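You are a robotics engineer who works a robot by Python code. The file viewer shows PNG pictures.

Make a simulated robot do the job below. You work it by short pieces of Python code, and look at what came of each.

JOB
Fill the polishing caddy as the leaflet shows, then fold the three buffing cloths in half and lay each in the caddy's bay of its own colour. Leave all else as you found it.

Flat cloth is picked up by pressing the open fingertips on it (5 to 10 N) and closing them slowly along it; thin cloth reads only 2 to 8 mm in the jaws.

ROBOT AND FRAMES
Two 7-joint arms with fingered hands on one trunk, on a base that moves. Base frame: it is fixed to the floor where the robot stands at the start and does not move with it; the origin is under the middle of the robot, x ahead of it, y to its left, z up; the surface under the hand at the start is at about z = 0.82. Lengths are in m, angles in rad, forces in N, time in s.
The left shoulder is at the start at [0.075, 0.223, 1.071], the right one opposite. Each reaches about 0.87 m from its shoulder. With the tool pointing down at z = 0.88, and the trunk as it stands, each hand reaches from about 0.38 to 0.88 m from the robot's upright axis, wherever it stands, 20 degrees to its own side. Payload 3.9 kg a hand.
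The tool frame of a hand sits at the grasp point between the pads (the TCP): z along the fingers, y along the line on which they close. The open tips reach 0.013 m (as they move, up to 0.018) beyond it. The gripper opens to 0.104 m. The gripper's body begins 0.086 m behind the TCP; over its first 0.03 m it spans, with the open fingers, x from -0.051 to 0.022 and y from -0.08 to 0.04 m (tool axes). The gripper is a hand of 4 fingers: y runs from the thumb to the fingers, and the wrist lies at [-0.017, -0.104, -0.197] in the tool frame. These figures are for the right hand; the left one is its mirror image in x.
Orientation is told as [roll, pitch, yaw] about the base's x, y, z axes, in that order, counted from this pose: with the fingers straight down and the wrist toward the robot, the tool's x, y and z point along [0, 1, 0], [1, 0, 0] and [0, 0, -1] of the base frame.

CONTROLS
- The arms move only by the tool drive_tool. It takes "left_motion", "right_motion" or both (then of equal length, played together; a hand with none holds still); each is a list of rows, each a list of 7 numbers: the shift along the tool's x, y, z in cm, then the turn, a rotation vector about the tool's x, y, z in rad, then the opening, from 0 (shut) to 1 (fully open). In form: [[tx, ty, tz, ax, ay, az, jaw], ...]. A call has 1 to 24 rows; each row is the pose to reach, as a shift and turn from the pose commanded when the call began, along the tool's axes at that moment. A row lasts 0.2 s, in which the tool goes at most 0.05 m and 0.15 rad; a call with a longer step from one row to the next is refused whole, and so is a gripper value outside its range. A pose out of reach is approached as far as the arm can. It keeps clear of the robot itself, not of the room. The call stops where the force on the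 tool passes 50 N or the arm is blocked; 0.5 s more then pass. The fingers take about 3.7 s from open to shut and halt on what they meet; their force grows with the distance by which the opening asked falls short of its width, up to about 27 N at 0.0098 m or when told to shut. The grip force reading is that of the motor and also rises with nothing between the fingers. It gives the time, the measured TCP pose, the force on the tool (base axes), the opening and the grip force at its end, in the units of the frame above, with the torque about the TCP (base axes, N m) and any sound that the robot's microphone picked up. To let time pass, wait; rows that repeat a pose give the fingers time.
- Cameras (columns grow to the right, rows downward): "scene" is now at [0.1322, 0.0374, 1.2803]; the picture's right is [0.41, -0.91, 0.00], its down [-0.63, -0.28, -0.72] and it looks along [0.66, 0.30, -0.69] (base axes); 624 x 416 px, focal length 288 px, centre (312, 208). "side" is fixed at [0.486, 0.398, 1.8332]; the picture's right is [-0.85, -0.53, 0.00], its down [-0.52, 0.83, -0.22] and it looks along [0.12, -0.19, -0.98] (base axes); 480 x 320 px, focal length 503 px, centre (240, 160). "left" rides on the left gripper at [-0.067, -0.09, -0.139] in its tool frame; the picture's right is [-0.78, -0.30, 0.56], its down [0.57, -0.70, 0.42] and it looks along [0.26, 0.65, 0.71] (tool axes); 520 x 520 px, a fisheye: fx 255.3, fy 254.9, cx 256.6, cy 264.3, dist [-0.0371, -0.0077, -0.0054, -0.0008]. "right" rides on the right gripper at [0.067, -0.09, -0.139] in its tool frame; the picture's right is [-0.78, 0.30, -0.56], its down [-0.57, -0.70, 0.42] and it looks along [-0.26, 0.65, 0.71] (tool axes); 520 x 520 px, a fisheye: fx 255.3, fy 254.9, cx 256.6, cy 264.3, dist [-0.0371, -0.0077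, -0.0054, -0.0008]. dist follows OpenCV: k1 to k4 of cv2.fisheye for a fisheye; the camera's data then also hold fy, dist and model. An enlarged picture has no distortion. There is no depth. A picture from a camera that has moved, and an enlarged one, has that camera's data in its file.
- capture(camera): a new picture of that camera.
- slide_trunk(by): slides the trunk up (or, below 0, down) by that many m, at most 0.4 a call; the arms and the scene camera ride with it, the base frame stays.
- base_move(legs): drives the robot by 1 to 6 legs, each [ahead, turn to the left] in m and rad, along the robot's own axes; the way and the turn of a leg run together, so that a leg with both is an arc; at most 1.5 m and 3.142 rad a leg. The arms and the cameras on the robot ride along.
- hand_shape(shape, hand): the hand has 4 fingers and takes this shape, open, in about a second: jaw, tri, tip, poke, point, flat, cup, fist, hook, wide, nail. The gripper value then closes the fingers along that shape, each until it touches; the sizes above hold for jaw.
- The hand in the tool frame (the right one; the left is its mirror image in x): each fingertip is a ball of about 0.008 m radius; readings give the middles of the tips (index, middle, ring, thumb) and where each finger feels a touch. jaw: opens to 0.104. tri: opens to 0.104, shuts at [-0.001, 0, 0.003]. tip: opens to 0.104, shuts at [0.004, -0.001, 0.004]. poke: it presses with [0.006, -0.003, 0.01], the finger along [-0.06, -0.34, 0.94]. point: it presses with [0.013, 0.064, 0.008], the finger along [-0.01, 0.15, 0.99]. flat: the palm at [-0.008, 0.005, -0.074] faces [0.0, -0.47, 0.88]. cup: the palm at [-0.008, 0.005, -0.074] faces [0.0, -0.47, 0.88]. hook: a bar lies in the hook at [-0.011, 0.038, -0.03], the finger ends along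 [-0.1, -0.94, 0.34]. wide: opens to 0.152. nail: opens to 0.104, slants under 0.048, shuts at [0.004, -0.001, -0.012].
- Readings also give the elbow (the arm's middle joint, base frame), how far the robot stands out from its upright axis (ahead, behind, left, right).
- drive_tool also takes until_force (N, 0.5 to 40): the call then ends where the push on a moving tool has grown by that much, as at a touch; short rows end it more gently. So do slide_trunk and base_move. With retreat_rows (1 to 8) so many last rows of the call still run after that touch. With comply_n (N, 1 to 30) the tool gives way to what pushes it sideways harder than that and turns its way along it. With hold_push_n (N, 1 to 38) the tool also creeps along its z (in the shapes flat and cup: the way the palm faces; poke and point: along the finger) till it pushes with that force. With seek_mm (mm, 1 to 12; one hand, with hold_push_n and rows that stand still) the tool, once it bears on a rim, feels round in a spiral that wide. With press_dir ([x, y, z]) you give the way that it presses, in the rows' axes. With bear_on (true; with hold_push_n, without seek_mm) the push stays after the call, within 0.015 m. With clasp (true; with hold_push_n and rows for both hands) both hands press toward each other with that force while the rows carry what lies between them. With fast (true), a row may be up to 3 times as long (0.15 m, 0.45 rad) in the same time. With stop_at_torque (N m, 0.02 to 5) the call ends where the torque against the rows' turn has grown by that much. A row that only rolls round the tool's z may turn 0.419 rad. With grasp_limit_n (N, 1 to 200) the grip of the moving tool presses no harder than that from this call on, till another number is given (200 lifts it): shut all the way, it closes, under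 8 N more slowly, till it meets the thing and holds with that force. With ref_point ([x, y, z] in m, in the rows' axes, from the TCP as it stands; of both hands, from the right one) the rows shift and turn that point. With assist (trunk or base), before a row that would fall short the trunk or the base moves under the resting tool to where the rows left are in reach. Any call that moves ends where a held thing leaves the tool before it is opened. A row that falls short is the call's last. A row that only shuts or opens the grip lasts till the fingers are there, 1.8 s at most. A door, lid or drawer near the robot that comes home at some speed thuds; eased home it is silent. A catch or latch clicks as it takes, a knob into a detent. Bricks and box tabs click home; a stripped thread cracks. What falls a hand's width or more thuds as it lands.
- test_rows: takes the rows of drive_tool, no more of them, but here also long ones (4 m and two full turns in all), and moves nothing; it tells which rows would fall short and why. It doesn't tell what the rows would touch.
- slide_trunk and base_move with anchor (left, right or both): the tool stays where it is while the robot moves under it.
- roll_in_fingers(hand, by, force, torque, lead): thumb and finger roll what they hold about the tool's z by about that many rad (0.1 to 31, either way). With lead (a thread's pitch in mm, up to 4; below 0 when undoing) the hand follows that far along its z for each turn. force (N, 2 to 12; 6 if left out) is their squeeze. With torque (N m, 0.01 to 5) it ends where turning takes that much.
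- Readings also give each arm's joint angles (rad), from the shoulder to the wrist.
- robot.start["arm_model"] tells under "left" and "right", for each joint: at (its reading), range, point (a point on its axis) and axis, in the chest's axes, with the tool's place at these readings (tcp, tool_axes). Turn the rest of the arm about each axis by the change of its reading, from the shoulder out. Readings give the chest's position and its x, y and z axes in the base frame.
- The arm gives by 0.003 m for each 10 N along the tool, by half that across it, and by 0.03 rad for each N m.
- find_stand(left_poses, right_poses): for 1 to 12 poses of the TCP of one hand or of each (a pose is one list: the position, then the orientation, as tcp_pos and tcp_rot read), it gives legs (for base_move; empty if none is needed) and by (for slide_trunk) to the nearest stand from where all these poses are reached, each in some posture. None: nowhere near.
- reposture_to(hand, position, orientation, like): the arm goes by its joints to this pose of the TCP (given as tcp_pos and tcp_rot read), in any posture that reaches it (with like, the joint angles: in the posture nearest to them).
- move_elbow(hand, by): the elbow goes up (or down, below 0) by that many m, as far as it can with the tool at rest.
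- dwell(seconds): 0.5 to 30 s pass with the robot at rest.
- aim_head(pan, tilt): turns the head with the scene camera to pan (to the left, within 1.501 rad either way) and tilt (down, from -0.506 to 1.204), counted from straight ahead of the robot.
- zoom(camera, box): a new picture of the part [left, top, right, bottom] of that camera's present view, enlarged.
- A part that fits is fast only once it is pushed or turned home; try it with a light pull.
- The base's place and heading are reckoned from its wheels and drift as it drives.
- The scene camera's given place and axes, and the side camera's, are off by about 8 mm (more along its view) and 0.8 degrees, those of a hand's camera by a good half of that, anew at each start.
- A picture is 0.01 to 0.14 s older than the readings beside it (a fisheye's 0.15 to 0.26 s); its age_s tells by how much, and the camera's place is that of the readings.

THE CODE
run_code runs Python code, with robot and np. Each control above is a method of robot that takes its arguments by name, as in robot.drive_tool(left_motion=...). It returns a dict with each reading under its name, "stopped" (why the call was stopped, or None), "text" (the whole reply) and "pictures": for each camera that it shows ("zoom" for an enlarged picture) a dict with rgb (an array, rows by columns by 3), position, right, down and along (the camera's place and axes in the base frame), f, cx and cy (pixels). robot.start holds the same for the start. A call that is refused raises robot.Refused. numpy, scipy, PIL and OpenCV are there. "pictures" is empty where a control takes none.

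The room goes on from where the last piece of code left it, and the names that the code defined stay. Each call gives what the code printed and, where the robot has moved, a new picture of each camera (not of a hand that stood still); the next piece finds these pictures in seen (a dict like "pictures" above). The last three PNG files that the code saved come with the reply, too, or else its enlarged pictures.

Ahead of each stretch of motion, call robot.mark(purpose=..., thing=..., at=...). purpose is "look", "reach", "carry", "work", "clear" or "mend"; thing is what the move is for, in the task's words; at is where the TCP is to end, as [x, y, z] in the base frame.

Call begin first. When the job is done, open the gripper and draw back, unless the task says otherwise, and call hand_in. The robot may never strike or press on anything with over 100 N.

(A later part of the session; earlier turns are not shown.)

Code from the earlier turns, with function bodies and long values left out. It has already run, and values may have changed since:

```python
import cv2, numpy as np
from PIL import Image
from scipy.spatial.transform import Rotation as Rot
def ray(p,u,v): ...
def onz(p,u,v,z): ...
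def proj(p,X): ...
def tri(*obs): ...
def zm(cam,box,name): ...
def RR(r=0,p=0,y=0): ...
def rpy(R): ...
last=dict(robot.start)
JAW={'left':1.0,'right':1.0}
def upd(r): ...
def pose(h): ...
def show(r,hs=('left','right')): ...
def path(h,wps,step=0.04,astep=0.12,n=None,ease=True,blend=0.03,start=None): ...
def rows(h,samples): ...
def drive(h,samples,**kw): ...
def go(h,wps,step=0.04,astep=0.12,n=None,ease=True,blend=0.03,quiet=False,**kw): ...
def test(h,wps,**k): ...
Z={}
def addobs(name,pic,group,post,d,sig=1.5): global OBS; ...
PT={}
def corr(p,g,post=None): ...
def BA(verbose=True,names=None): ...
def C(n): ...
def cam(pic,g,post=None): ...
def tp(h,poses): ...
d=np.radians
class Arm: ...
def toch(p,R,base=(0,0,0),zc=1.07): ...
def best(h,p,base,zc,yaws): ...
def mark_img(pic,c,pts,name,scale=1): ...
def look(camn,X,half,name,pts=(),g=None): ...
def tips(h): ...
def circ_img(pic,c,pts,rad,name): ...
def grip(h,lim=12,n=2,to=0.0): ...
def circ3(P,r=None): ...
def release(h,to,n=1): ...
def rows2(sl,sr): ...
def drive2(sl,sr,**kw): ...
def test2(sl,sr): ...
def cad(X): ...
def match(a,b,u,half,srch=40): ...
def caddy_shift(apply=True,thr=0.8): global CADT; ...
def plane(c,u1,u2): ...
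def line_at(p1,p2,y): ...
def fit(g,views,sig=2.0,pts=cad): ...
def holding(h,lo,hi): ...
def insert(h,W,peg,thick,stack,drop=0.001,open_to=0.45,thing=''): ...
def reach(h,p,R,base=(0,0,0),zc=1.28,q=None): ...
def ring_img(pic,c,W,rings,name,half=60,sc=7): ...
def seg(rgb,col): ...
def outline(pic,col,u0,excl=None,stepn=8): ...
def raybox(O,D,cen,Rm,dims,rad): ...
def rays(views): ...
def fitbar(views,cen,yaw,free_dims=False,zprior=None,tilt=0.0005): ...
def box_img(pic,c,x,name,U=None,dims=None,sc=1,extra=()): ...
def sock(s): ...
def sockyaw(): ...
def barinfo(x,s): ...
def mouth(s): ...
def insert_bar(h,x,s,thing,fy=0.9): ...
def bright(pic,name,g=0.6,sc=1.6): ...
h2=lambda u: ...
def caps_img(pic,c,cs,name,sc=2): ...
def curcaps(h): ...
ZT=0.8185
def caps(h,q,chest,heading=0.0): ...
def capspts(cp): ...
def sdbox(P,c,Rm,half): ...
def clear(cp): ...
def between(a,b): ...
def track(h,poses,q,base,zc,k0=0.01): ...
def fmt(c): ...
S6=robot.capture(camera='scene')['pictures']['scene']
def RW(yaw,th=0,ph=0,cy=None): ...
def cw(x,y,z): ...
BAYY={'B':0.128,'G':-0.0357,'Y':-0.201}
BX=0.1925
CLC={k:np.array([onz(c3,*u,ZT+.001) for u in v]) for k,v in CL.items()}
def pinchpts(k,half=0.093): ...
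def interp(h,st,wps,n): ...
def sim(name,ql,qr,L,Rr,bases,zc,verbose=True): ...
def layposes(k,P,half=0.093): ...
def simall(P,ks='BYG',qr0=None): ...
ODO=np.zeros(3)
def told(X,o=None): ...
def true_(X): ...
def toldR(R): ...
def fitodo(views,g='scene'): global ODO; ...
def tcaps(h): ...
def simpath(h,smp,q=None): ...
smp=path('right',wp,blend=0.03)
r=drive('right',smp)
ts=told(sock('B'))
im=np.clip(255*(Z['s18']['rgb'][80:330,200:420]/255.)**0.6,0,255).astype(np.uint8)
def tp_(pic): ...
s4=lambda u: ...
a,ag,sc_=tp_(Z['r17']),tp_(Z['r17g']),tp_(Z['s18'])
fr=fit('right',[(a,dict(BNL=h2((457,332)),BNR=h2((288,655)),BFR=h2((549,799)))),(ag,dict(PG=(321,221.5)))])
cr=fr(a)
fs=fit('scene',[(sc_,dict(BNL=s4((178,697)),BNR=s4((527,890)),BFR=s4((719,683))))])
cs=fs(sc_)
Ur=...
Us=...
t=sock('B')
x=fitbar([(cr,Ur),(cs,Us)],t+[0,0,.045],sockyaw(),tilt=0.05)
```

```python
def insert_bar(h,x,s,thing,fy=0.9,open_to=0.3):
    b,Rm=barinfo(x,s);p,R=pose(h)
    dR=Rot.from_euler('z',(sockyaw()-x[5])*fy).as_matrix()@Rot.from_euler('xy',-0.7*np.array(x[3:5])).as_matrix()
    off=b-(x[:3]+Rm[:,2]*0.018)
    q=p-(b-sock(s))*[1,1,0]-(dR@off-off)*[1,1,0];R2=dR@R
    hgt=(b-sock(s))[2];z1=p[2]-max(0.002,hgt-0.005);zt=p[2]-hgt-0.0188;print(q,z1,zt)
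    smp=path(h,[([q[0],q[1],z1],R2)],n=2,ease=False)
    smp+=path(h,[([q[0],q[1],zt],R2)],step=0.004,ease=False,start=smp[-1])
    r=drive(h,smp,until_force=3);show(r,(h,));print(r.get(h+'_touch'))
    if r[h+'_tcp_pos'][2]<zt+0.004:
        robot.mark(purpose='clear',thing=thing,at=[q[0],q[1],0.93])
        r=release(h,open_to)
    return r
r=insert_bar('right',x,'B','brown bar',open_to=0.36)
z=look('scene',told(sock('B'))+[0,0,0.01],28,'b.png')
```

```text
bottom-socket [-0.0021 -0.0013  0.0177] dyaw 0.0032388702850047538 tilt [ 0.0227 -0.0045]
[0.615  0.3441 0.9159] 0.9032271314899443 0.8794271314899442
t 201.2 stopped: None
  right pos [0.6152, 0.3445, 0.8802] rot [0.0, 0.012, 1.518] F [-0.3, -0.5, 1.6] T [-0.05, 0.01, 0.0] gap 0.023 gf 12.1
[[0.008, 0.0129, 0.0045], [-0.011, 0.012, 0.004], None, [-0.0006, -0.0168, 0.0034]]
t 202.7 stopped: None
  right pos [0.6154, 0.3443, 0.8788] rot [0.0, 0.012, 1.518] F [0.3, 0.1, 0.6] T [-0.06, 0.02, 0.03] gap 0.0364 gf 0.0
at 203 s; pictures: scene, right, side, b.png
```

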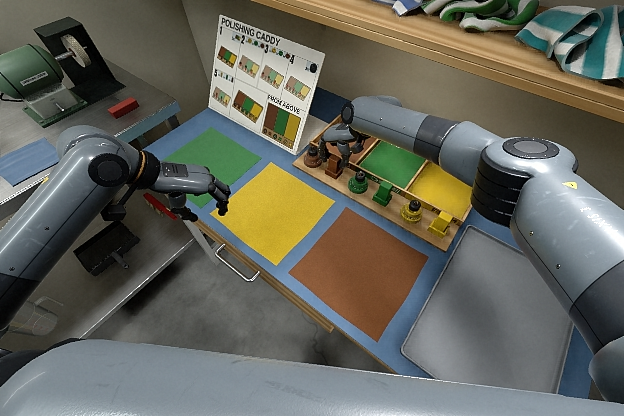

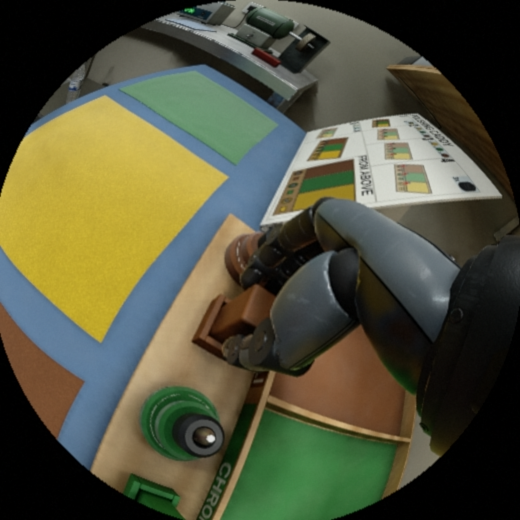

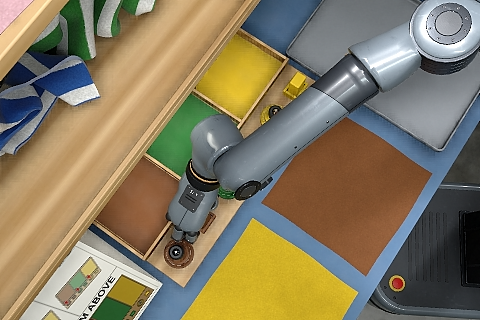

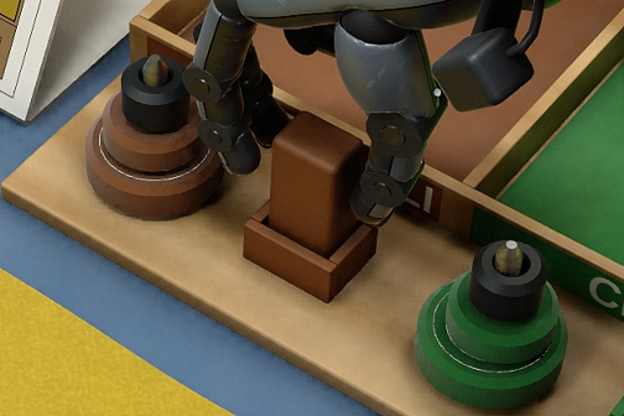

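```python
def simall2(P,ks='BYG'):
    b=P['stand'];zc=P['zc'];ql=np.array(last['left_joint angles']);qr=np.array(last['right_joint angles'])
    cur_l=(true_(pose('left')[0]),pose('left')[1]);cur_r=(true_(pose('right')[0]),pose('right')[1])
    for k in ks:
        n,f=pinchpts(k);pl=(n+[0,0,.012],RW(P['yl']));pr=(f+[0,0,.012],RW(P['yr']))
        bp=(0,0,0.498) if k=='B' else b;z_=1.28 if k=='B' else zc
        L=interp('left',cur_l,[(pl[0]+[0.05,0,.12],pl[1]),pl],10);Rr=interp('right',cur_r,[(pr[0]+[0.03,0,.12],pr[1]),pr],10)
        ql,qr=sim(k+' pinch',ql,qr,L,Rr,[bp]*10,z_);print('   ',np.round(ql,2),np.round(qr,2))
        ul=(pl[0]+[0.03,0,.185],pl[1]);ur=(pr[0]+[0.03,0,.185],pr[1])
        ql,qr=sim(' lift',ql,qr,interp('left',pl,[ul],5),interp('right',pr,[ur],5),[bp]*5,z_)
        if k=='B':
            def mv(u):
                Bm=Rot.from_euler('z',b[2]-bp[2]).as_matrix();return (Bm@u[0]+[b[0],b[1],0],Bm@u[1])
            ul,ur=mv(ul),mv(ur);print(ul[0],ur[0])
        pre,st,en=layposes(k,P);y=BAYY[k]
        ml=(cw(BX-0.093-0.23,y,1.01),RW(P['yl'],8,0));mr=(cw(BX+0.093-0.23,y,1.01),RW(P['yr'],10,20))
        L=interp('left',ul,[ml,pre[0]],12);Rr=interp('right',ur,[mr,pre[1]],12)
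        ql,qr=sim(' carry',ql,qr,L,Rr,[b]*12,zc)
        ql,qr=sim(' lay',ql,qr,interp('left',pre[0],[st[0],en[0]],8),interp('right',pre[1],[st[1],en[1]],8),[b]*8,zc)
        print('   ',np.round(ql,2),np.round(qr,2))
        cur_l=(en[0][0]+[-.02,0,.07],en[0][1]);cur_r=(en[1][0]+[-.02,-.02,.07],en[1][1])
P=dict(stand=(0.15,0.18,0.55),zc=1.28,yl=-70,yr=75,thl=24,thr=22,phl0=0,phl1=15,phr0=38,phr1=35)
simall2(P)
```

```text
B pinch  err 0.000 0.000 marg 0.13 0.39 Rrow 0.004(fing) LR 0.055(palm2/cam)
    [ 0.27  0.63 -0.98  2.09  0.96 -1.13 -0.68] [ 0.9   1.1  -1.66  1.92  0.36 -0.43  0.97]
 lift    err 0.000 0.000 marg 0.19 0.27 Rrow 0.048(palm2)
[0.474  0.3441 1.0165] [0.66   0.3452 1.0165]
 carry   err 0.000 0.000 marg 0.17 0.27 Lshelf 0.042(j6) Lleaf 0.053(thumb) Rshelf -0.012(j6) LR 0.052(fing/cam)
 lay     err 0.000 0.000 marg 0.55 0.99 Lshelf 0.042(j6) Lleaf 0.014(thumb) Lrow 0.043(thumb) Lwalls 0.021(fing) Rwalls 0.011(thumb) LR 0.043(fing/cam)
    [ 0.89  0.15 -1.12  1.32  0.82 -1.02 -0.78] [ 0.44  0.69 -0.67  1.03 -0.41  0.28  1.01]
Y pinch  err 0.000 0.000 marg 0.03 0.29 Lrow 0.052(fing) Rshelf -0.024(upper) Rrow 0.036(palm2) LR 0.058(fing/cam)
    [-0.08  1.05 -0.73  2.35  1.18 -1.06 -1.  ] [ 1.06  0.78 -1.86  1.97  0.11 -0.76  1.46]
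 lift    err 0.098 0.000 marg 0.02 0.16 Rshelf -0.024(upper) Rrow 0.047(palm2)
 carry   err 0.123 0.073 marg 0.02 0.02 Lshelf 0.031(j6) Rshelf -0.023(fore)
 lay     err 0.157 0.000 marg 0.02 0.36 Lshelf 0.031(j6) Lwalls 0.028(fing) Rshelf -0.034(fore) Rwalls 0.011(thumb) LR 0.049(fing/cam)
    [ 1.41 -0.38 -1.7   0.85  1.07 -0.77 -0.09] [ 0.82  1.43 -1.99  1.26  1.15  0.99  0.21]
G pinch  err 0.000 0.094 marg 0.28 0.02 Lshelf 0.056(j6) Lrow 0.052(fing) Rshelf -0.020(elbow) Rleaf 0.042(fing) LR 0.043(fing/cam)
    [ 0.91  1.38 -1.49  1.54  2.35 -1.01 -1.91] [ 1.49 -0.38 -2.48  0.5   1.97 -0.3   0.75]
 lift    err 0.000 0.000 marg 0.47 0.06 
 carry   err 0.016 0.201 marg 0.02 0.02 Lshelf 0.033(j6) Rshelf -0.092(fore)
 lay     err 0.000 0.192 marg 0.30 0.02 Lshelf 0.033(j6) Lrow 0.043(thumb) Lwalls 0.021(fing) Rshelf -0.098(elbow) Rwalls 0.019(thumb)
    [ 1.34 -0.1  -1.66  1.16  1.04 -0.73 -0.22] [ 1.34  1.08 -2.53  1.06 -1.64 -0.93  2.98]
at 203 s; pictures: none, as the robot has not moved
```

```python
def ride(u,b0,b1):
    B0=Rot.from_euler('z',b0[2]).as_matrix();B1=Rot.from_euler('z',b1[2]).as_matrix()
    return (B1@B0.T@(u[0]-[b0[0],b0[1],0])+[b1[0],b1[1],0],B1@B0.T@u[1])
def ipath(st,wps,n): return [(p,R) for p,R,j in path('left',wps,n=n,ease=False,blend=0.03,start=(st[0],st[1],0))]
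class Seq:
    def __init__(s,zc):
        s.ql=np.array(last['left_joint angles']);s.qr=np.array(last['right_joint angles']);s.zc=zc
        Rz=Rot.from_euler('z',-ODO[2]).as_matrix()
        s.L=(true_(pose('left')[0]),Rz@pose('left')[1]);s.R=(true_(pose('right')[0]),Rz@pose('right')[1])
        b=last['robot x, y, heading'];t=true_([b[0],b[1],0]);s.b=(t[0],t[1],b[2]-ODO[2])
    def arms(s,name,L,Rr,n=12):
        a=ipath(s.L,L,n);b=ipath(s.R,Rr,n);s.ql,s.qr=sim(name,s.ql,s.qr,a,b,[s.b]*n,s.zc);s.L,s.R=a[-1],b[-1]
    def base(s,name,b1,n=6):
        bs=[tuple(np.array(s.b)+(np.array(b1)-s.b)*a) for a in np.linspace(0,1,n)]
        a=[ride(s.L,s.b,b) for b in bs];c=[ride(s.R,s.b,b) for b in bs]
        s.ql,s.qr=sim(name,s.ql,s.qr,a,c,bs,s.zc);s.L,s.R,s.b=a[-1],c[-1],tuple(b1)
    def q(s): print('      ',np.round(s.ql,2),np.round(s.qr,2))
def fullsim(P):
    s=Seq(1.28);y0,xp,xl=P['y0'],P['xp'],P['xl']
    B=Rot.from_euler('z',s.b[2]).as_matrix()
    s.arms('withdraw',[s.L],[(s.R[0]+[0,0,.045],s.R[1]),(B@np.array([0.52,0.0,0.99]),B@RR(0,0,d(45)))])
    s.base('t1',(0,0,1.75));s.base('dr',(xp,y0,1.75));s.base('t2',(xp,y0,P['gh']))
    dz=P['zc']-s.zc;s.zc=P['zc'];s.L=(s.L[0]+[0,0,dz],s.L[1]);s.R=(s.R[0]+[0,0,dz],s.R[1])
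    for k in P['order']:
        n,f=pinchpts(k);pl=(n+[0,0,.012],RW(P['yl']));pr=(f+[0,0,.012],RW(P['yr']))
        s.arms(k+' pinch',[(pl[0]+[0,0,.06],pl[1]),pl],[(pr[0]+[0,0,.06],pr[1]),pr]);s.q()
        pre,st,en=layposes(k,P);sh=np.array([xl-xp,0,0]);b0=(xp,y0,0)
        tl=(pre[0][0]-sh,pre[0][1]);tr=(pre[1][0]-sh,pre[1][1])
        if k=='G':
            tl=ride(tl,b0,s.b);tr=ride(tr,b0,s.b)
        s.arms(' lift',[(pl[0]+[0.02,0,.13],pl[1]),tl],[(pr[0]+[0.02,0,.13],pr[1]),tr]);s.q()
        if k=='G': s.base(' turn',b0)
        s.base(' fwd',(xl,y0,0))
        s.arms(' lay',[st[0],en[0]],[st[1],en[1]],8);s.q()
        s.arms(' up',[(en[0][0]+[-.02,-.02,.075],en[0][1])],[(en[1][0]+[-.02,-.03,.075],en[1][1])],4)
        s.base(' back',b0)
P=dict(y0=0.22,xp=-0.05,xl=0.17,zc=1.24,gh=0.75,yl=-70,yr=75,thl=24,thr=22,phl0=0,phl1=15,phr0=38,phr1=35,order='GYB')
fullsim(P)
```

```text
withdraw err 0.000 0.000 marg 0.19 0.41 Rshelf 0.045(j6) Rrow 0.014(fing)
t1       err 0.000 0.000 marg 0.19 0.41 
dr       err 0.000 0.000 marg 0.19 0.41 
t2       err 0.000 0.000 marg 0.19 0.41 
G pinch  err 0.000 0.000 marg 0.27 0.50 
       [ 1.    0.4  -0.79  0.79  1.61 -1.49 -1.64] [ 1.23  0.34 -1.55  0.8   1.32 -0.52  0.36]
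 lift    err 0.000 0.000 marg 0.33 0.82 
       [ 0.6   0.81 -0.85  2.19  0.69 -0.97 -0.1 ] [ 0.84  0.62 -0.72  1.31  2.04 -0.52 -1.21]
 turn    err 0.000 0.000 marg 0.33 0.84 
 fwd     err 0.000 0.000 marg 0.33 0.90 Lshelf 0.032(j6) Rshelf 0.029(j6)
 lay     err 0.000 0.000 marg 0.33 0.88 Lshelf 0.032(j6) Lrow 0.043(thumb) Lwalls 0.021(fing) Rshelf 0.038(j6) Rwalls 0.011(thumb) LR 0.043(fing/cam)
       [ 0.78  0.48 -1.16  1.81  0.53 -1.23 -0.06] [ 0.74  0.49 -0.61  1.1   1.86 -0.66 -1.39]
 up      err 0.000 0.000 marg 0.57 0.95 Lshelf 0.026(j6) Lrow 0.046(thumb) Lwalls 0.040(fing) Rshelf 0.042(j6) Rwalls 0.030(thumb) LR 0.045(fing/cam)
 back    err 0.000 0.000 marg 0.57 1.08 Lshelf 0.026(j6) Lrow 0.052(fing) Rshelf 0.042(j6) Rrow 0.042(thumb) LR 0.050(fing/cam)
Y pinch  err 0.000 0.000 marg 0.06 0.51 Rrow 0.033(thumb) LR 0.051(fing/cam)
       [-0.02  1.41 -0.63  2.31  1.36 -0.66 -0.6 ] [ 1.03  0.1  -1.22  1.14  1.07 -0.79 -0.11]
 lift    err 0.000 0.000 marg 0.03 0.55 Rrow 0.051(palm2)
       [ 0.85  0.37 -1.09  1.87  0.45 -1.06  0.13] [ 0.64  0.72 -0.33  1.24  2.05 -0.92 -1.36]
 fwd     err 0.000 0.000 marg 0.64 0.82 Lshelf 0.029(j6) Rshelf 0.024(j6)
 lay     err 0.000 0.000 marg 0.43 0.90 Lshelf 0.029(j6) Lrow 0.043(thumb) Lwalls 0.021(fing) Rshelf 0.033(j6) Rwalls 0.011(thumb) LR 0.043(fing/cam)
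       [ 1.05  0.02 -1.31  1.31  0.58 -1.17  0.11] [ 0.66  0.59 -0.27  0.94  1.89 -1.03 -1.61]
 up      err 0.000 0.000 marg 0.42 0.96 Lshelf 0.023(j6) Lrow 0.046(thumb) Lwalls 0.040(fing) Rshelf 0.039(j6) Rwalls 0.031(thumb) LR 0.045(fing/cam)
 back    err 0.000 0.000 marg 0.43 0.95 Lshelf 0.023(j6) Rshelf 0.039(j6) LR 0.050(fing/cam)
B pinch  err 0.000 0.000 marg 0.27 0.67 Rrow 0.034(thumb) LR 0.051(fing/cam)
       [ 0.58  0.68 -1.34  2.15  0.51 -0.92  0.32] [ 0.52  0.73 -0.79  1.75  1.18 -1.01 -0.51]
 lift    err 0.000 0.000 marg 0.11 0.54 Rrow 0.047(palm2)
       [ 0.54  1.42 -0.78  2.26  1.24 -0.55 -0.41] [ 0.92  0.14 -0.61  1.04  1.51 -0.48 -1.  ]
 fwd     err 0.000 0.000 marg 0.26 0.54 Lshelf 0.036(j6) Lleaf 0.053(thumb) Rshelf 0.035(j6)
 lay     err 0.000 0.000 marg 0.26 0.41 Lshelf 0.037(j6) Lleaf 0.019(thumb) Lrow 0.043(thumb) Lwalls 0.021(fing) Rshelf 0.042(j6) Rwalls 0.011(thumb) LR 0.043(fing/cam)
       [ 0.65  0.96 -1.06  2.04  0.71 -1.03 -0.22] [ 0.91  0.12 -0.64  0.81  1.64 -0.51 -1.3 ]
 up      err 0.000 0.000 marg 0.30 0.61 Lshelf 0.030(j6) Lrow 0.046(thumb) Lwalls 0.040(fing) Rshelf 0.058(j6) Rwalls 0.030(thumb) LR 0.045(fing/cam)
 back    err 0.000 0.000 marg 0.30 0.79 Lshelf 0.030(j6) Lrow 0.052(fing) Rshelf 0.058(j6) Rrow 0.042(thumb) LR 0.050(fing/cam)
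at 203 s; pictures: none, as the robot has not moved
```

```python
c6=cam(S6,'scene')
print('grinder bench near edge',[[np.round(onz(c6,*u,z),2) for u in[(0,200),(176,101)]] for z in(0.7,0.8)])
print('floor things',[np.round(onz(c6,*u,0.0),2) for u in[(105,262),(35,325),(80,335),(185,250),(160,215),(0,330)]])
pr_=robot.capture(camera='right')['pictures']['right'];cr=cam(pr_,'right')
print('bottle',onz(cr,74,108,0.0))
bright(robot.zoom(camera='scene',box=[0,130,260,350])['pictures']['zoom'],'a.png',sc=1.3)
Image.fromarray(np.clip(255*(pr_['rgb'][0:200,0:330]/255.)**.6,0,255).astype(np.uint8)).resize((990,600),Image.BICUBIC).save('b.png')
```

```text
grinder bench near edge [[array([-0.03,  1.29,  0.7 ]), array([0.68, 1.22, 0.7 ])], [array([-0.01,  1.13,  0.8 ]), array([0.61, 1.08, 0.8 ])]]
floor things [array([-0.01,  1.42,  0.  ]), array([-0.41,  1.4 ,  0.  ]), array([-0.31,  1.17,  0.  ]), array([ 0.29,  1.1 , -0.  ]), array([0.37, 1.42, 0.  ]), array([-0.52,  1.52, -0.  ])]
bottle [-0.7329  1.4298  0.    ]
at 203 s; pictures: a.png, b.png
```

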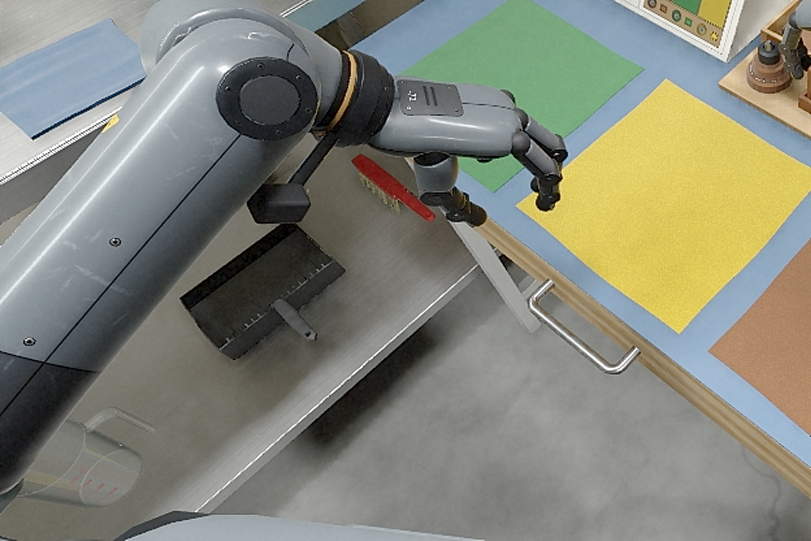

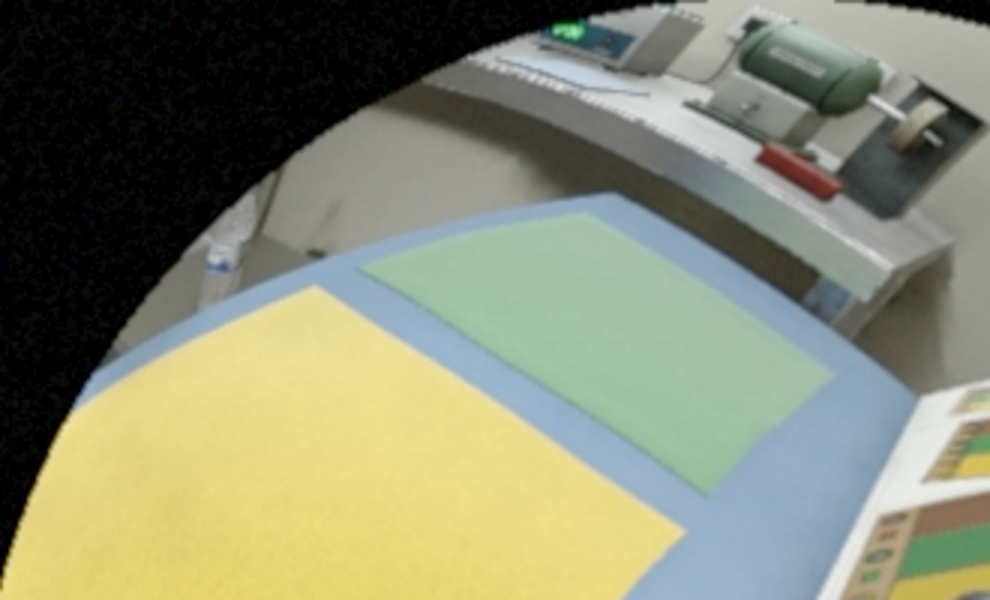

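```python
p,R=pose('right');B=Rot.from_euler('z',last['robot x, y, heading'][2]).as_matrix()
e=B@np.array([0.52,0.0,1.0])
robot.mark(purpose='clear',thing='brown bar',at=e.tolist())
wp=[([p[0],p[1],0.928],R,0.38),([0.55,0.31,0.955],RR(0,0,d(80)),0.36),(e,B@RR(0,0,d(42)),0.36)]
tx=test('right',wp);print(tx[:150]);simpath('right',path('right',wp,blend=0.012,step=0.03))
assert tx.startswith('every')
r=go('right',wp,blend=0.012,step=0.03)
Z['done1']=look('scene',told(cad('PG')),60,'a.png')
robot.mark(purpose='reach',thing='green cloth',at=[0.515,0.708,0.83])
r=upd(robot.base_move(legs=[[0,1.24],[0.224,0],[0,-0.98]]));show(r);print(r['robot x, y, heading'])
```

```text
every row is in reach
right fingertips at the last pose, as now bent (base frame): [[0.459, 0.275, 0.997], [0.478, 0.268, 0.997], [0.484, 0.229, 1.056
right err 0.000 marg 0.39 shelf 0.042(j6) row 0.009(fing) [ 1.42  1.01 -1.7   2.12  0.78 -0.71  1.07]
t 205.2 stopped: None
  right pos [0.4591, 0.2459, 1.0005] rot [-0.002, -0.002, 1.222] F [0.1, 0.5, 0.3] T [-0.1, 0.01, 0.0] gap 0.0364 gf 0.1
t 212.7 stopped: None
  left pos [0.0796, 0.7068, 0.9899] rot [-0.003, 0.002, -0.28] F [-0.6, 0.4, 0.2] T [-0.04, -0.07, -0.03] gap 0.0389 gf 0.1
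  right pos [0.3376, 0.5833, 1.0005] rot [0.0, 0.002, 1.494] F [0.2, -0.1, 0.3] T [0.0, 0.01, 0.01] gap 0.0364 gf 0.0
[-0.0387, 0.2254, 0.763]
at 213 s; pictures: scene, right, left, side, a.png
```

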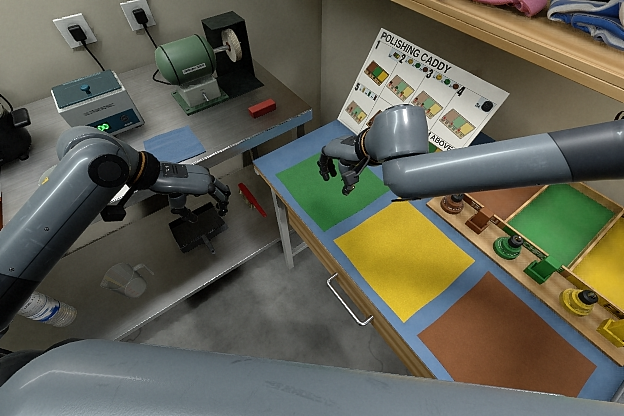

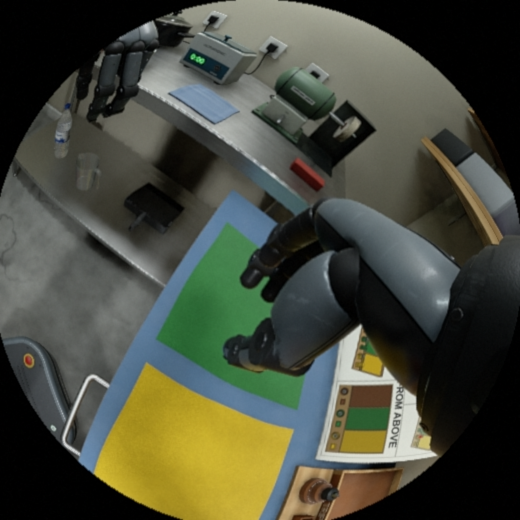

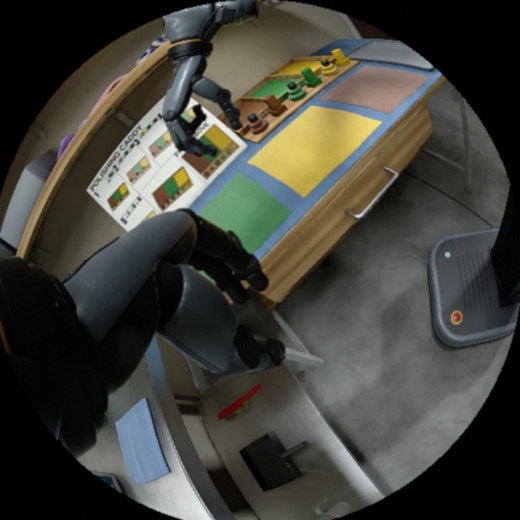

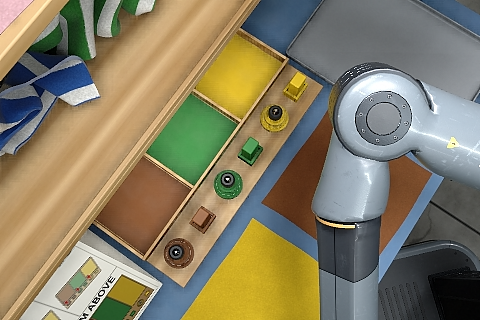

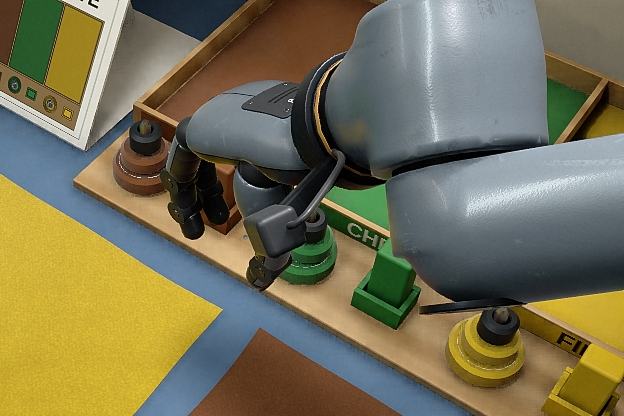

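```python
S7=dict(seen)
Z['s19']=zm('scene',[425,175,624,345],'a.png')
Z['s20']=zm('scene',[262,135,422,255],'b.png')
Z['l14']=zm('left',[180,160,310,270],'c.png')
```

```text
at 213 s; pictures: a.png, b.png, c.png
```

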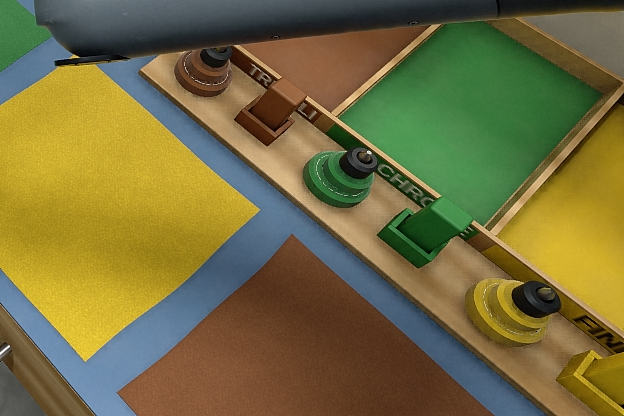

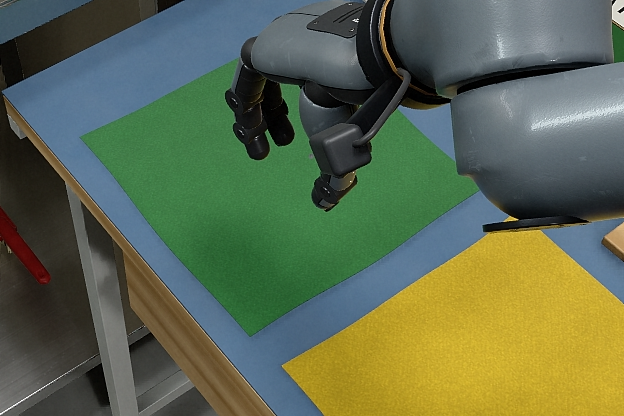

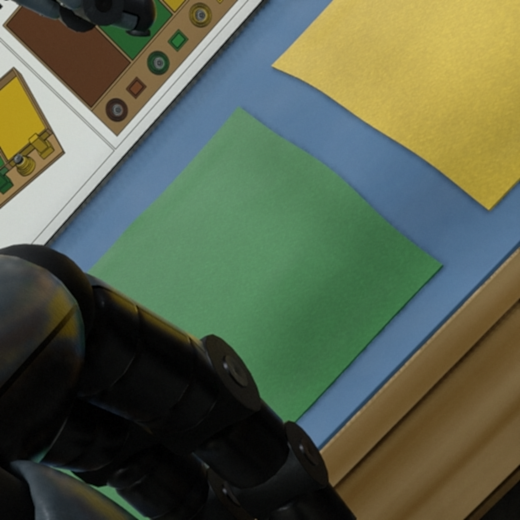

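```python
fitodo([(Z['s19'],[(cad('PY'),(551,293)),(cad('PG'),(369.5,153)),(cad('plNL'),(139,70)),(PT['bFL'],(292,235)),(PT['yFR'],(260,210)),(cad('GNL'),(384,227)),(cad('BNL'),(238,113))])])
cs=cam(tp_(Z['s20']),'scene');cl=cam(tp_(Z['l14']),'left')
zt=ZT+.001
print('G NL',onz(cs,80,136,zt),'NR',onz(cs,250,336,zt),onz(cl,443,265,zt),'FR',onz(cl,240,107,zt),'Y NL',onz(cs,282,365,zt),onz(cl,489,210,zt))
cg=cam(Z['cl_g'],'scene','s3');print('old',[np.round(onz(cg,*u,zt),4) for u in[(195,38),(464,76),(278,368),(326,370)]])
CLC['G']=np.array([onz(cg,195,38,zt),onz(cg,464,76,zt),(onz(cg,278,368,zt)+onz(cs,250,336,zt))/2,onz(cs,80,136,zt)])
print(CLC['G'],pinchpts('G'))
# mid-edge points of the side edges
print([np.round(onz(cs,*u,zt),4) for u in[(370,264),(440,217),(160,97),(215,71)]])
```

```text
ODO [-0.0004 -0.0018 -0.0166] [ 0.6 -0.9 -2.1  0.9 -0.1  0.2 -1.5 -0.2 -1.1  0.7  2.9  0.8  2.  -2.4]
G NL [0.3108 0.8466 0.8195] NR [0.2942 0.5955 0.8195] [0.2979 0.5937 0.8195] FR [0.55   0.5786 0.8195] Y NL [0.2964 0.5611 0.8195] [0.3    0.5591 0.8195]
old [array([0.5557, 0.8322, 0.8195]), array([0.5409, 0.582 , 0.8195]), array([0.2897, 0.5943, 0.8195]), array([0.2919, 0.5605, 0.8195])]
[[0.5557 0.8322 0.8195]
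 [0.5409 0.582  0.8195]
 [0.292  0.5949 0.8195]
 [0.3108 0.8466 0.8195]] (array([0.332 , 0.7191, 0.8195]), array([0.5177, 0.7088, 0.8195]))
[array([0.4119, 0.585 , 0.8195]), array([0.4897, 0.5819, 0.8195]), array([0.3942, 0.8388, 0.8195]), array([0.4537, 0.8323, 0.8195])]
at 213 s; pictures: none, as the robot has not moved
```

```python
P.update(yl=-73,yr=76)
def T_(u): return (told(u[0]),toldR(u[1]))
def two(Lw,Rw,jl=None,jr=None,step=0.035,astep=0.11,blend=0.03,n=None):
    """waypoints in the map frame; returns equal-length sample lists"""
    Lw=[(*T_(u),jl) for u in Lw];Rw=[(*T_(u),jr) for u in Rw]
    if n is None: n=max(len(path('left',Lw,step,astep)),len(path('right',Rw,step,astep)))
    return path('left',Lw,step,astep,n=n,blend=blend),path('right',Rw,step,astep,n=n,blend=blend)
def check2(sl,sr):
    b=last['robot x, y, heading'];ch=true_(last['chest position']);bb=(ch[0],ch[1],b[2]-ODO[2]);Rz=Rot.from_euler('z',-ODO[2]).as_matrix()
    ql,qr=sim('model',np.array(last['left_joint angles']),np.array(last['right_joint angles']),[(true_(p),Rz@R) for p,R,j in sl],[(true_(p),Rz@R) for p,R,j in sr],[bb]*len(sl),ch[2])
    print('     ',np.round(ql,2),np.round(qr,2))
    tx=test2(sl,sr);print(len(sl),tx.split('\nleft fingertips')[0]);return tx.startswith('every')
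def state():
    print('L',last['left_joint angles'],fmt(clear(tcaps('left'))),'\nR',last['right_joint angles'],fmt(clear(tcaps('right'))),between(tcaps('left'),tcaps('right')),last['chest position'])
r=upd(robot.slide_trunk(by=-0.04))
n_,f_=pinchpts('G');n_=n_-[0,.002,0];f_=f_-[0,.002,0]
RL,RRt=RW(P['yl']),RW(P['yr'])
sl,sr=two([(n_+[-.02,0.005,.085],RL),(n_+[0,0,.04],RL)],[(f_+[-.015,-0.01,.085],RRt),(f_+[0,0,.04],RRt)],0.38,0.38)
ok=check2(sl+[(told(n_+[0,0,.012]),toldR(RL),.38)],sr+[(told(f_+[0,0,.012]),toldR(RRt),.38)])
if ok:
    r=drive2(sl,sr);state()
```

```text
model    err 0.000 0.000 marg 0.22 0.44 
      [ 1.05  0.33 -0.81  0.7   1.6  -1.52 -1.72] [ 1.28  0.44 -1.71  0.93  1.34 -0.44  0.49]
14 every row is in reach
t 216.9 stopped: None
  left pos [0.3428, 0.7095, 0.8595] rot [-0.003, -0.004, -1.337] F [-0.4, 0.0, 0.2] T [0.02, -0.05, 0.02] gap 0.0389 gf 0.0
  right pos [0.5286, 0.6951, 0.8584] rot [0.002, 0.0, 1.265] F [0.1, 0.1, 0.3] T [-0.04, 0.0, 0.01] gap 0.0367 gf 0.1
L [0.99, 0.346, -0.656, 0.841, 1.48, -1.607, -1.635]  
R [1.388, 0.501, -1.824, 1.042, 1.386, -0.41, 0.581]  (np.float64(0.073), 'palm2', 'cam') [-0.0378, 0.2232, 1.2428]
at 217 s; pictures: scene, right, left, side
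```

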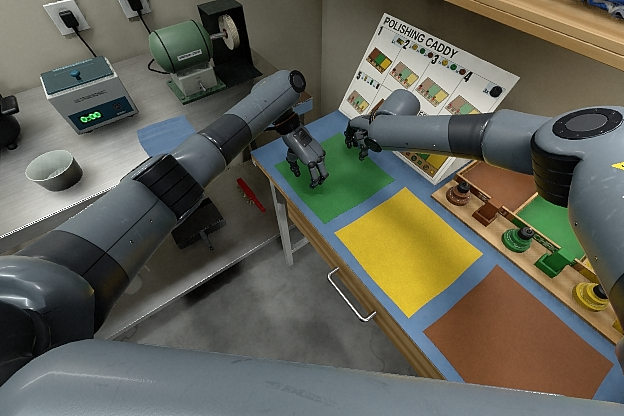

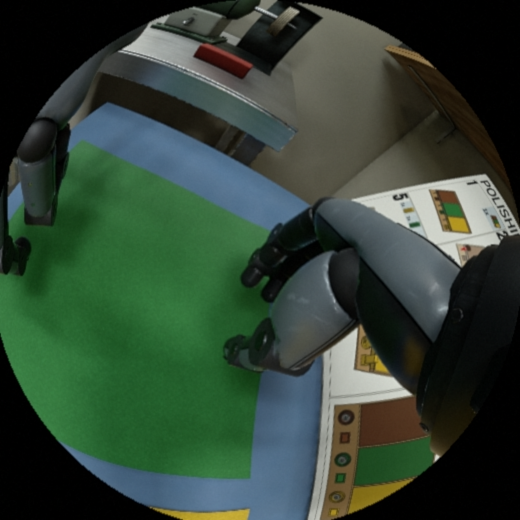

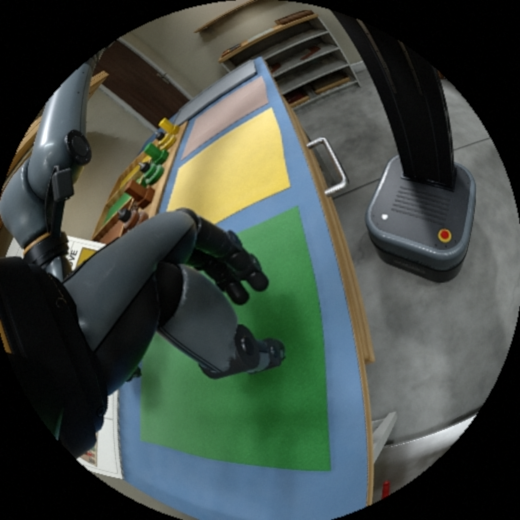

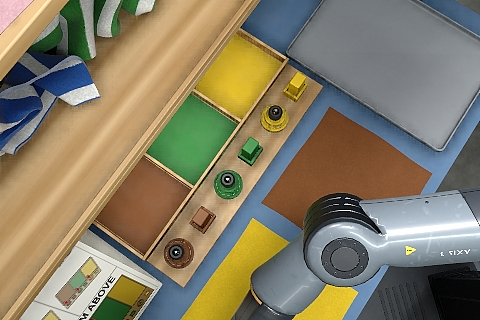

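```python
cl=cam(seen['left'],'left');cr=cam(seen['right'],'right')
for zt in(0.8195,0.823):
    NR,NL,FL=[onz(cl,*u,zt) for u in[(298.5,207),(330,470),(142,441)]]
    print('left cam',zt,'NR',NR-told(CLC['G'][2]),'NL',NL-told(CLC['G'][3]),'FL',FL-told(CLC['G'][0]),np.linalg.norm(NR-NL))
    FR,NL2=[onz(cr,*u,zt) for u in[(250.5,479),(82,140)]]
    print('right cam',zt,'FR',FR-told(CLC['G'][1]),'NL',NL2-told(CLC['G'][3]))
for h in('left','right'):
    p,R=pose(h);mark_img(seen[h],cam(seen[h],h),[[t[0],t[1],0.82] for t in np.array(tips(h))[[0,1,3]]]+[told(c) for c in CLC['G']],h+'.png',scale=1.5)
```

```text
left cam 0.8195 NR [ 0.0026 -0.0037  0.    ] NL [ 0.001  -0.0027  0.    ] FL [ 0.0032 -0.0035  0.    ] 0.2532154053583987
right cam 0.8195 FR [ 0.0096 -0.0067  0.    ] NL [ 0.0031 -0.0002  0.    ]
left cam 0.823 NR [ 0.0018 -0.      0.0035] NL [-0.0003 -0.0037  0.0035] FL [-0.0027 -0.0042  0.0035] 0.24849225177531822
right cam 0.823 FR [ 0.0074 -0.0055  0.0035] NL [ 0.0053 -0.0042  0.0035]
at 217 s; pictures: left.png, right.png
```

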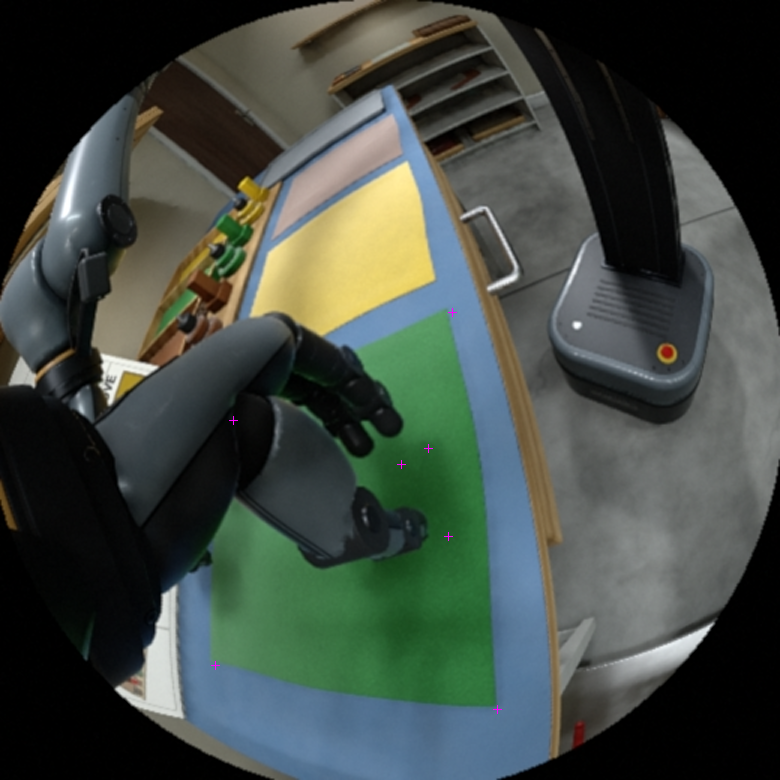

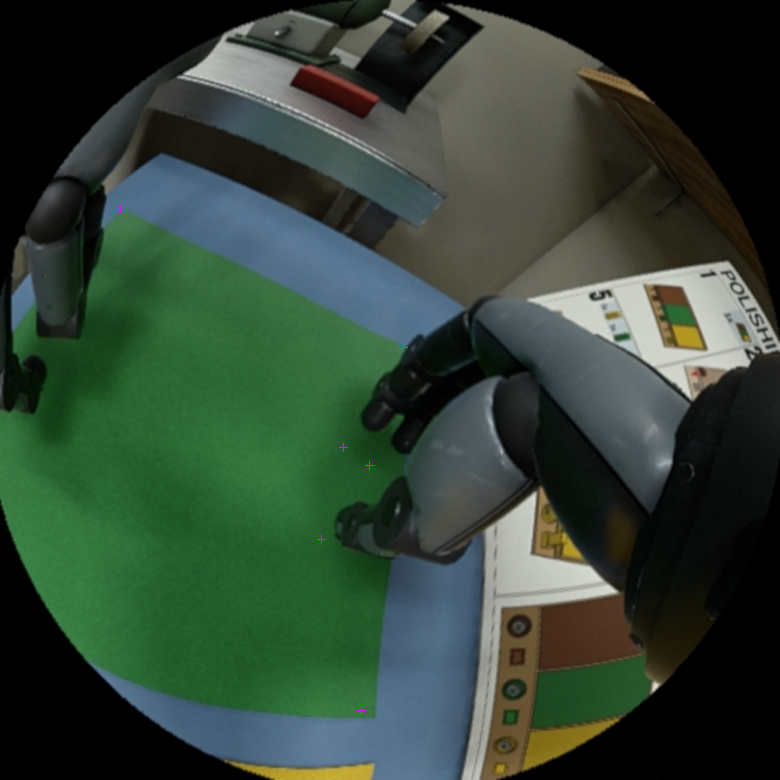

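```python
pl,Rl_=pose('left');pr,Rr_=pose('right')
tl=np.array([pl[0]+0.001,pl[1]-0.0045,0.840]);tr=np.array([pr[0]+0.006,pr[1]-0.0035,0.840])
r=drive2(path('left',[(tl,toldR(RL),0.38)],n=3),path('right',[(tr,toldR(RRt),0.38)],n=3))
def pinch(push=7,lim=20):
    js=[0.38]*7+[0.33,0.28,0.23,0.18,0.13,0.0,0.0,0.0]
    rw=[[0,0,0,0,0,0,j] for j in js]
    r=upd(robot.drive_tool(left_motion=rw,right_motion=rw,hold_push_n=push,grasp_limit_n=lim));JAW['left']=JAW['right']=0.0
    show(r)
    for h in('left','right'):print(h,r[h+'_fingertips'],r.get(h+'_touch'))
    return r
robot.mark(purpose='work',thing='green cloth',at=[tr[0],tr[1],0.832])
r=pinch()
print(r['text'][-600:])
z=look('left',np.array(last['left_tcp_pos']),70,'a.png');bright(z,'a.png',sc=1.3)
z=look('right',np.array(last['right_tcp_pos']),70,'b.png');bright(z,'b.png',sc=1.3)
z=look('scene',told((n_+f_)/2),55,'c.png')
```

```text
t 218.0 stopped: None
  left pos [0.345, 0.7055, 0.8389] rot [0.004, 0.002, -1.335] F [-0.5, 0.1, 0.4] T [0.03, -0.06, 0.02] gap 0.0389 gf 0.0
  right pos [0.535, 0.6917, 0.8401] rot [0.002, -0.002, 1.265] F [0.1, 0.1, 0.4] T [-0.05, 0.02, 0.01] gap 0.0367 gf 0.0
t 220.6 stopped: stopped in row 9 (left hand): the held thing left the tool; the commanded pose is now the measured one
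  left pos [0.3456, 0.705, 0.8306] rot [0.005, -0.005, -1.335] F [-0.6, 0.8, 2.3] T [-0.06, -0.06, 0.02] gap 0.0241 gf 0.1
  right pos [0.535, 0.6947, 0.832] rot [0.0, -0.008, 1.265] F [0.6, 0.5, 3.2] T [-0.03, 0.04, 0.01] gap 0.0259 gf 0.0
left [[-0.0093, 0.0211, 0.0039], [0.0112, 0.022, 0.0041], [0.0294, -0.0062, -0.0537], [-0.0002, -0.0211, 0.003]] None
right [[0.0089, 0.0213, 0.0038], [-0.0118, 0.0218, 0.0027], [-0.0297, -0.0077, -0.0539], [-0.0001, -0.0192, 0.0025]] None
25, 0.442, -1.801, 0.927, 1.424, -0.382, 0.489]
right_elbow: [0.4041, 0.295, 1.1869]
left joints allow a turn about the tool's z of: [0.0, -3.316]
right joints allow a turn about the tool's z of: [0.0, 0.0]
trunk travel left (down, up): [-0.695, 0.245]
robot x, y, heading: [-0.0387, 0.2254, 0.763]
stands out: [0.8, 0.24, 0.32, 0.33]
chest position: [-0.0382, 0.2231, 1.2427]
chest axes: [[0.7236, 0.6902, 0.0003], [-0.6902, 0.7236, -0.0004], [-0.0005, 0.0001, 1.0]]
head pan, tilt: [0.12, 0.949]
stopped in row 9 (left hand): the held thing left the tool; the commanded pose is now the measured one
at 221 s; pictures: scene, right, left, side, a.png, b.png, c.png
```

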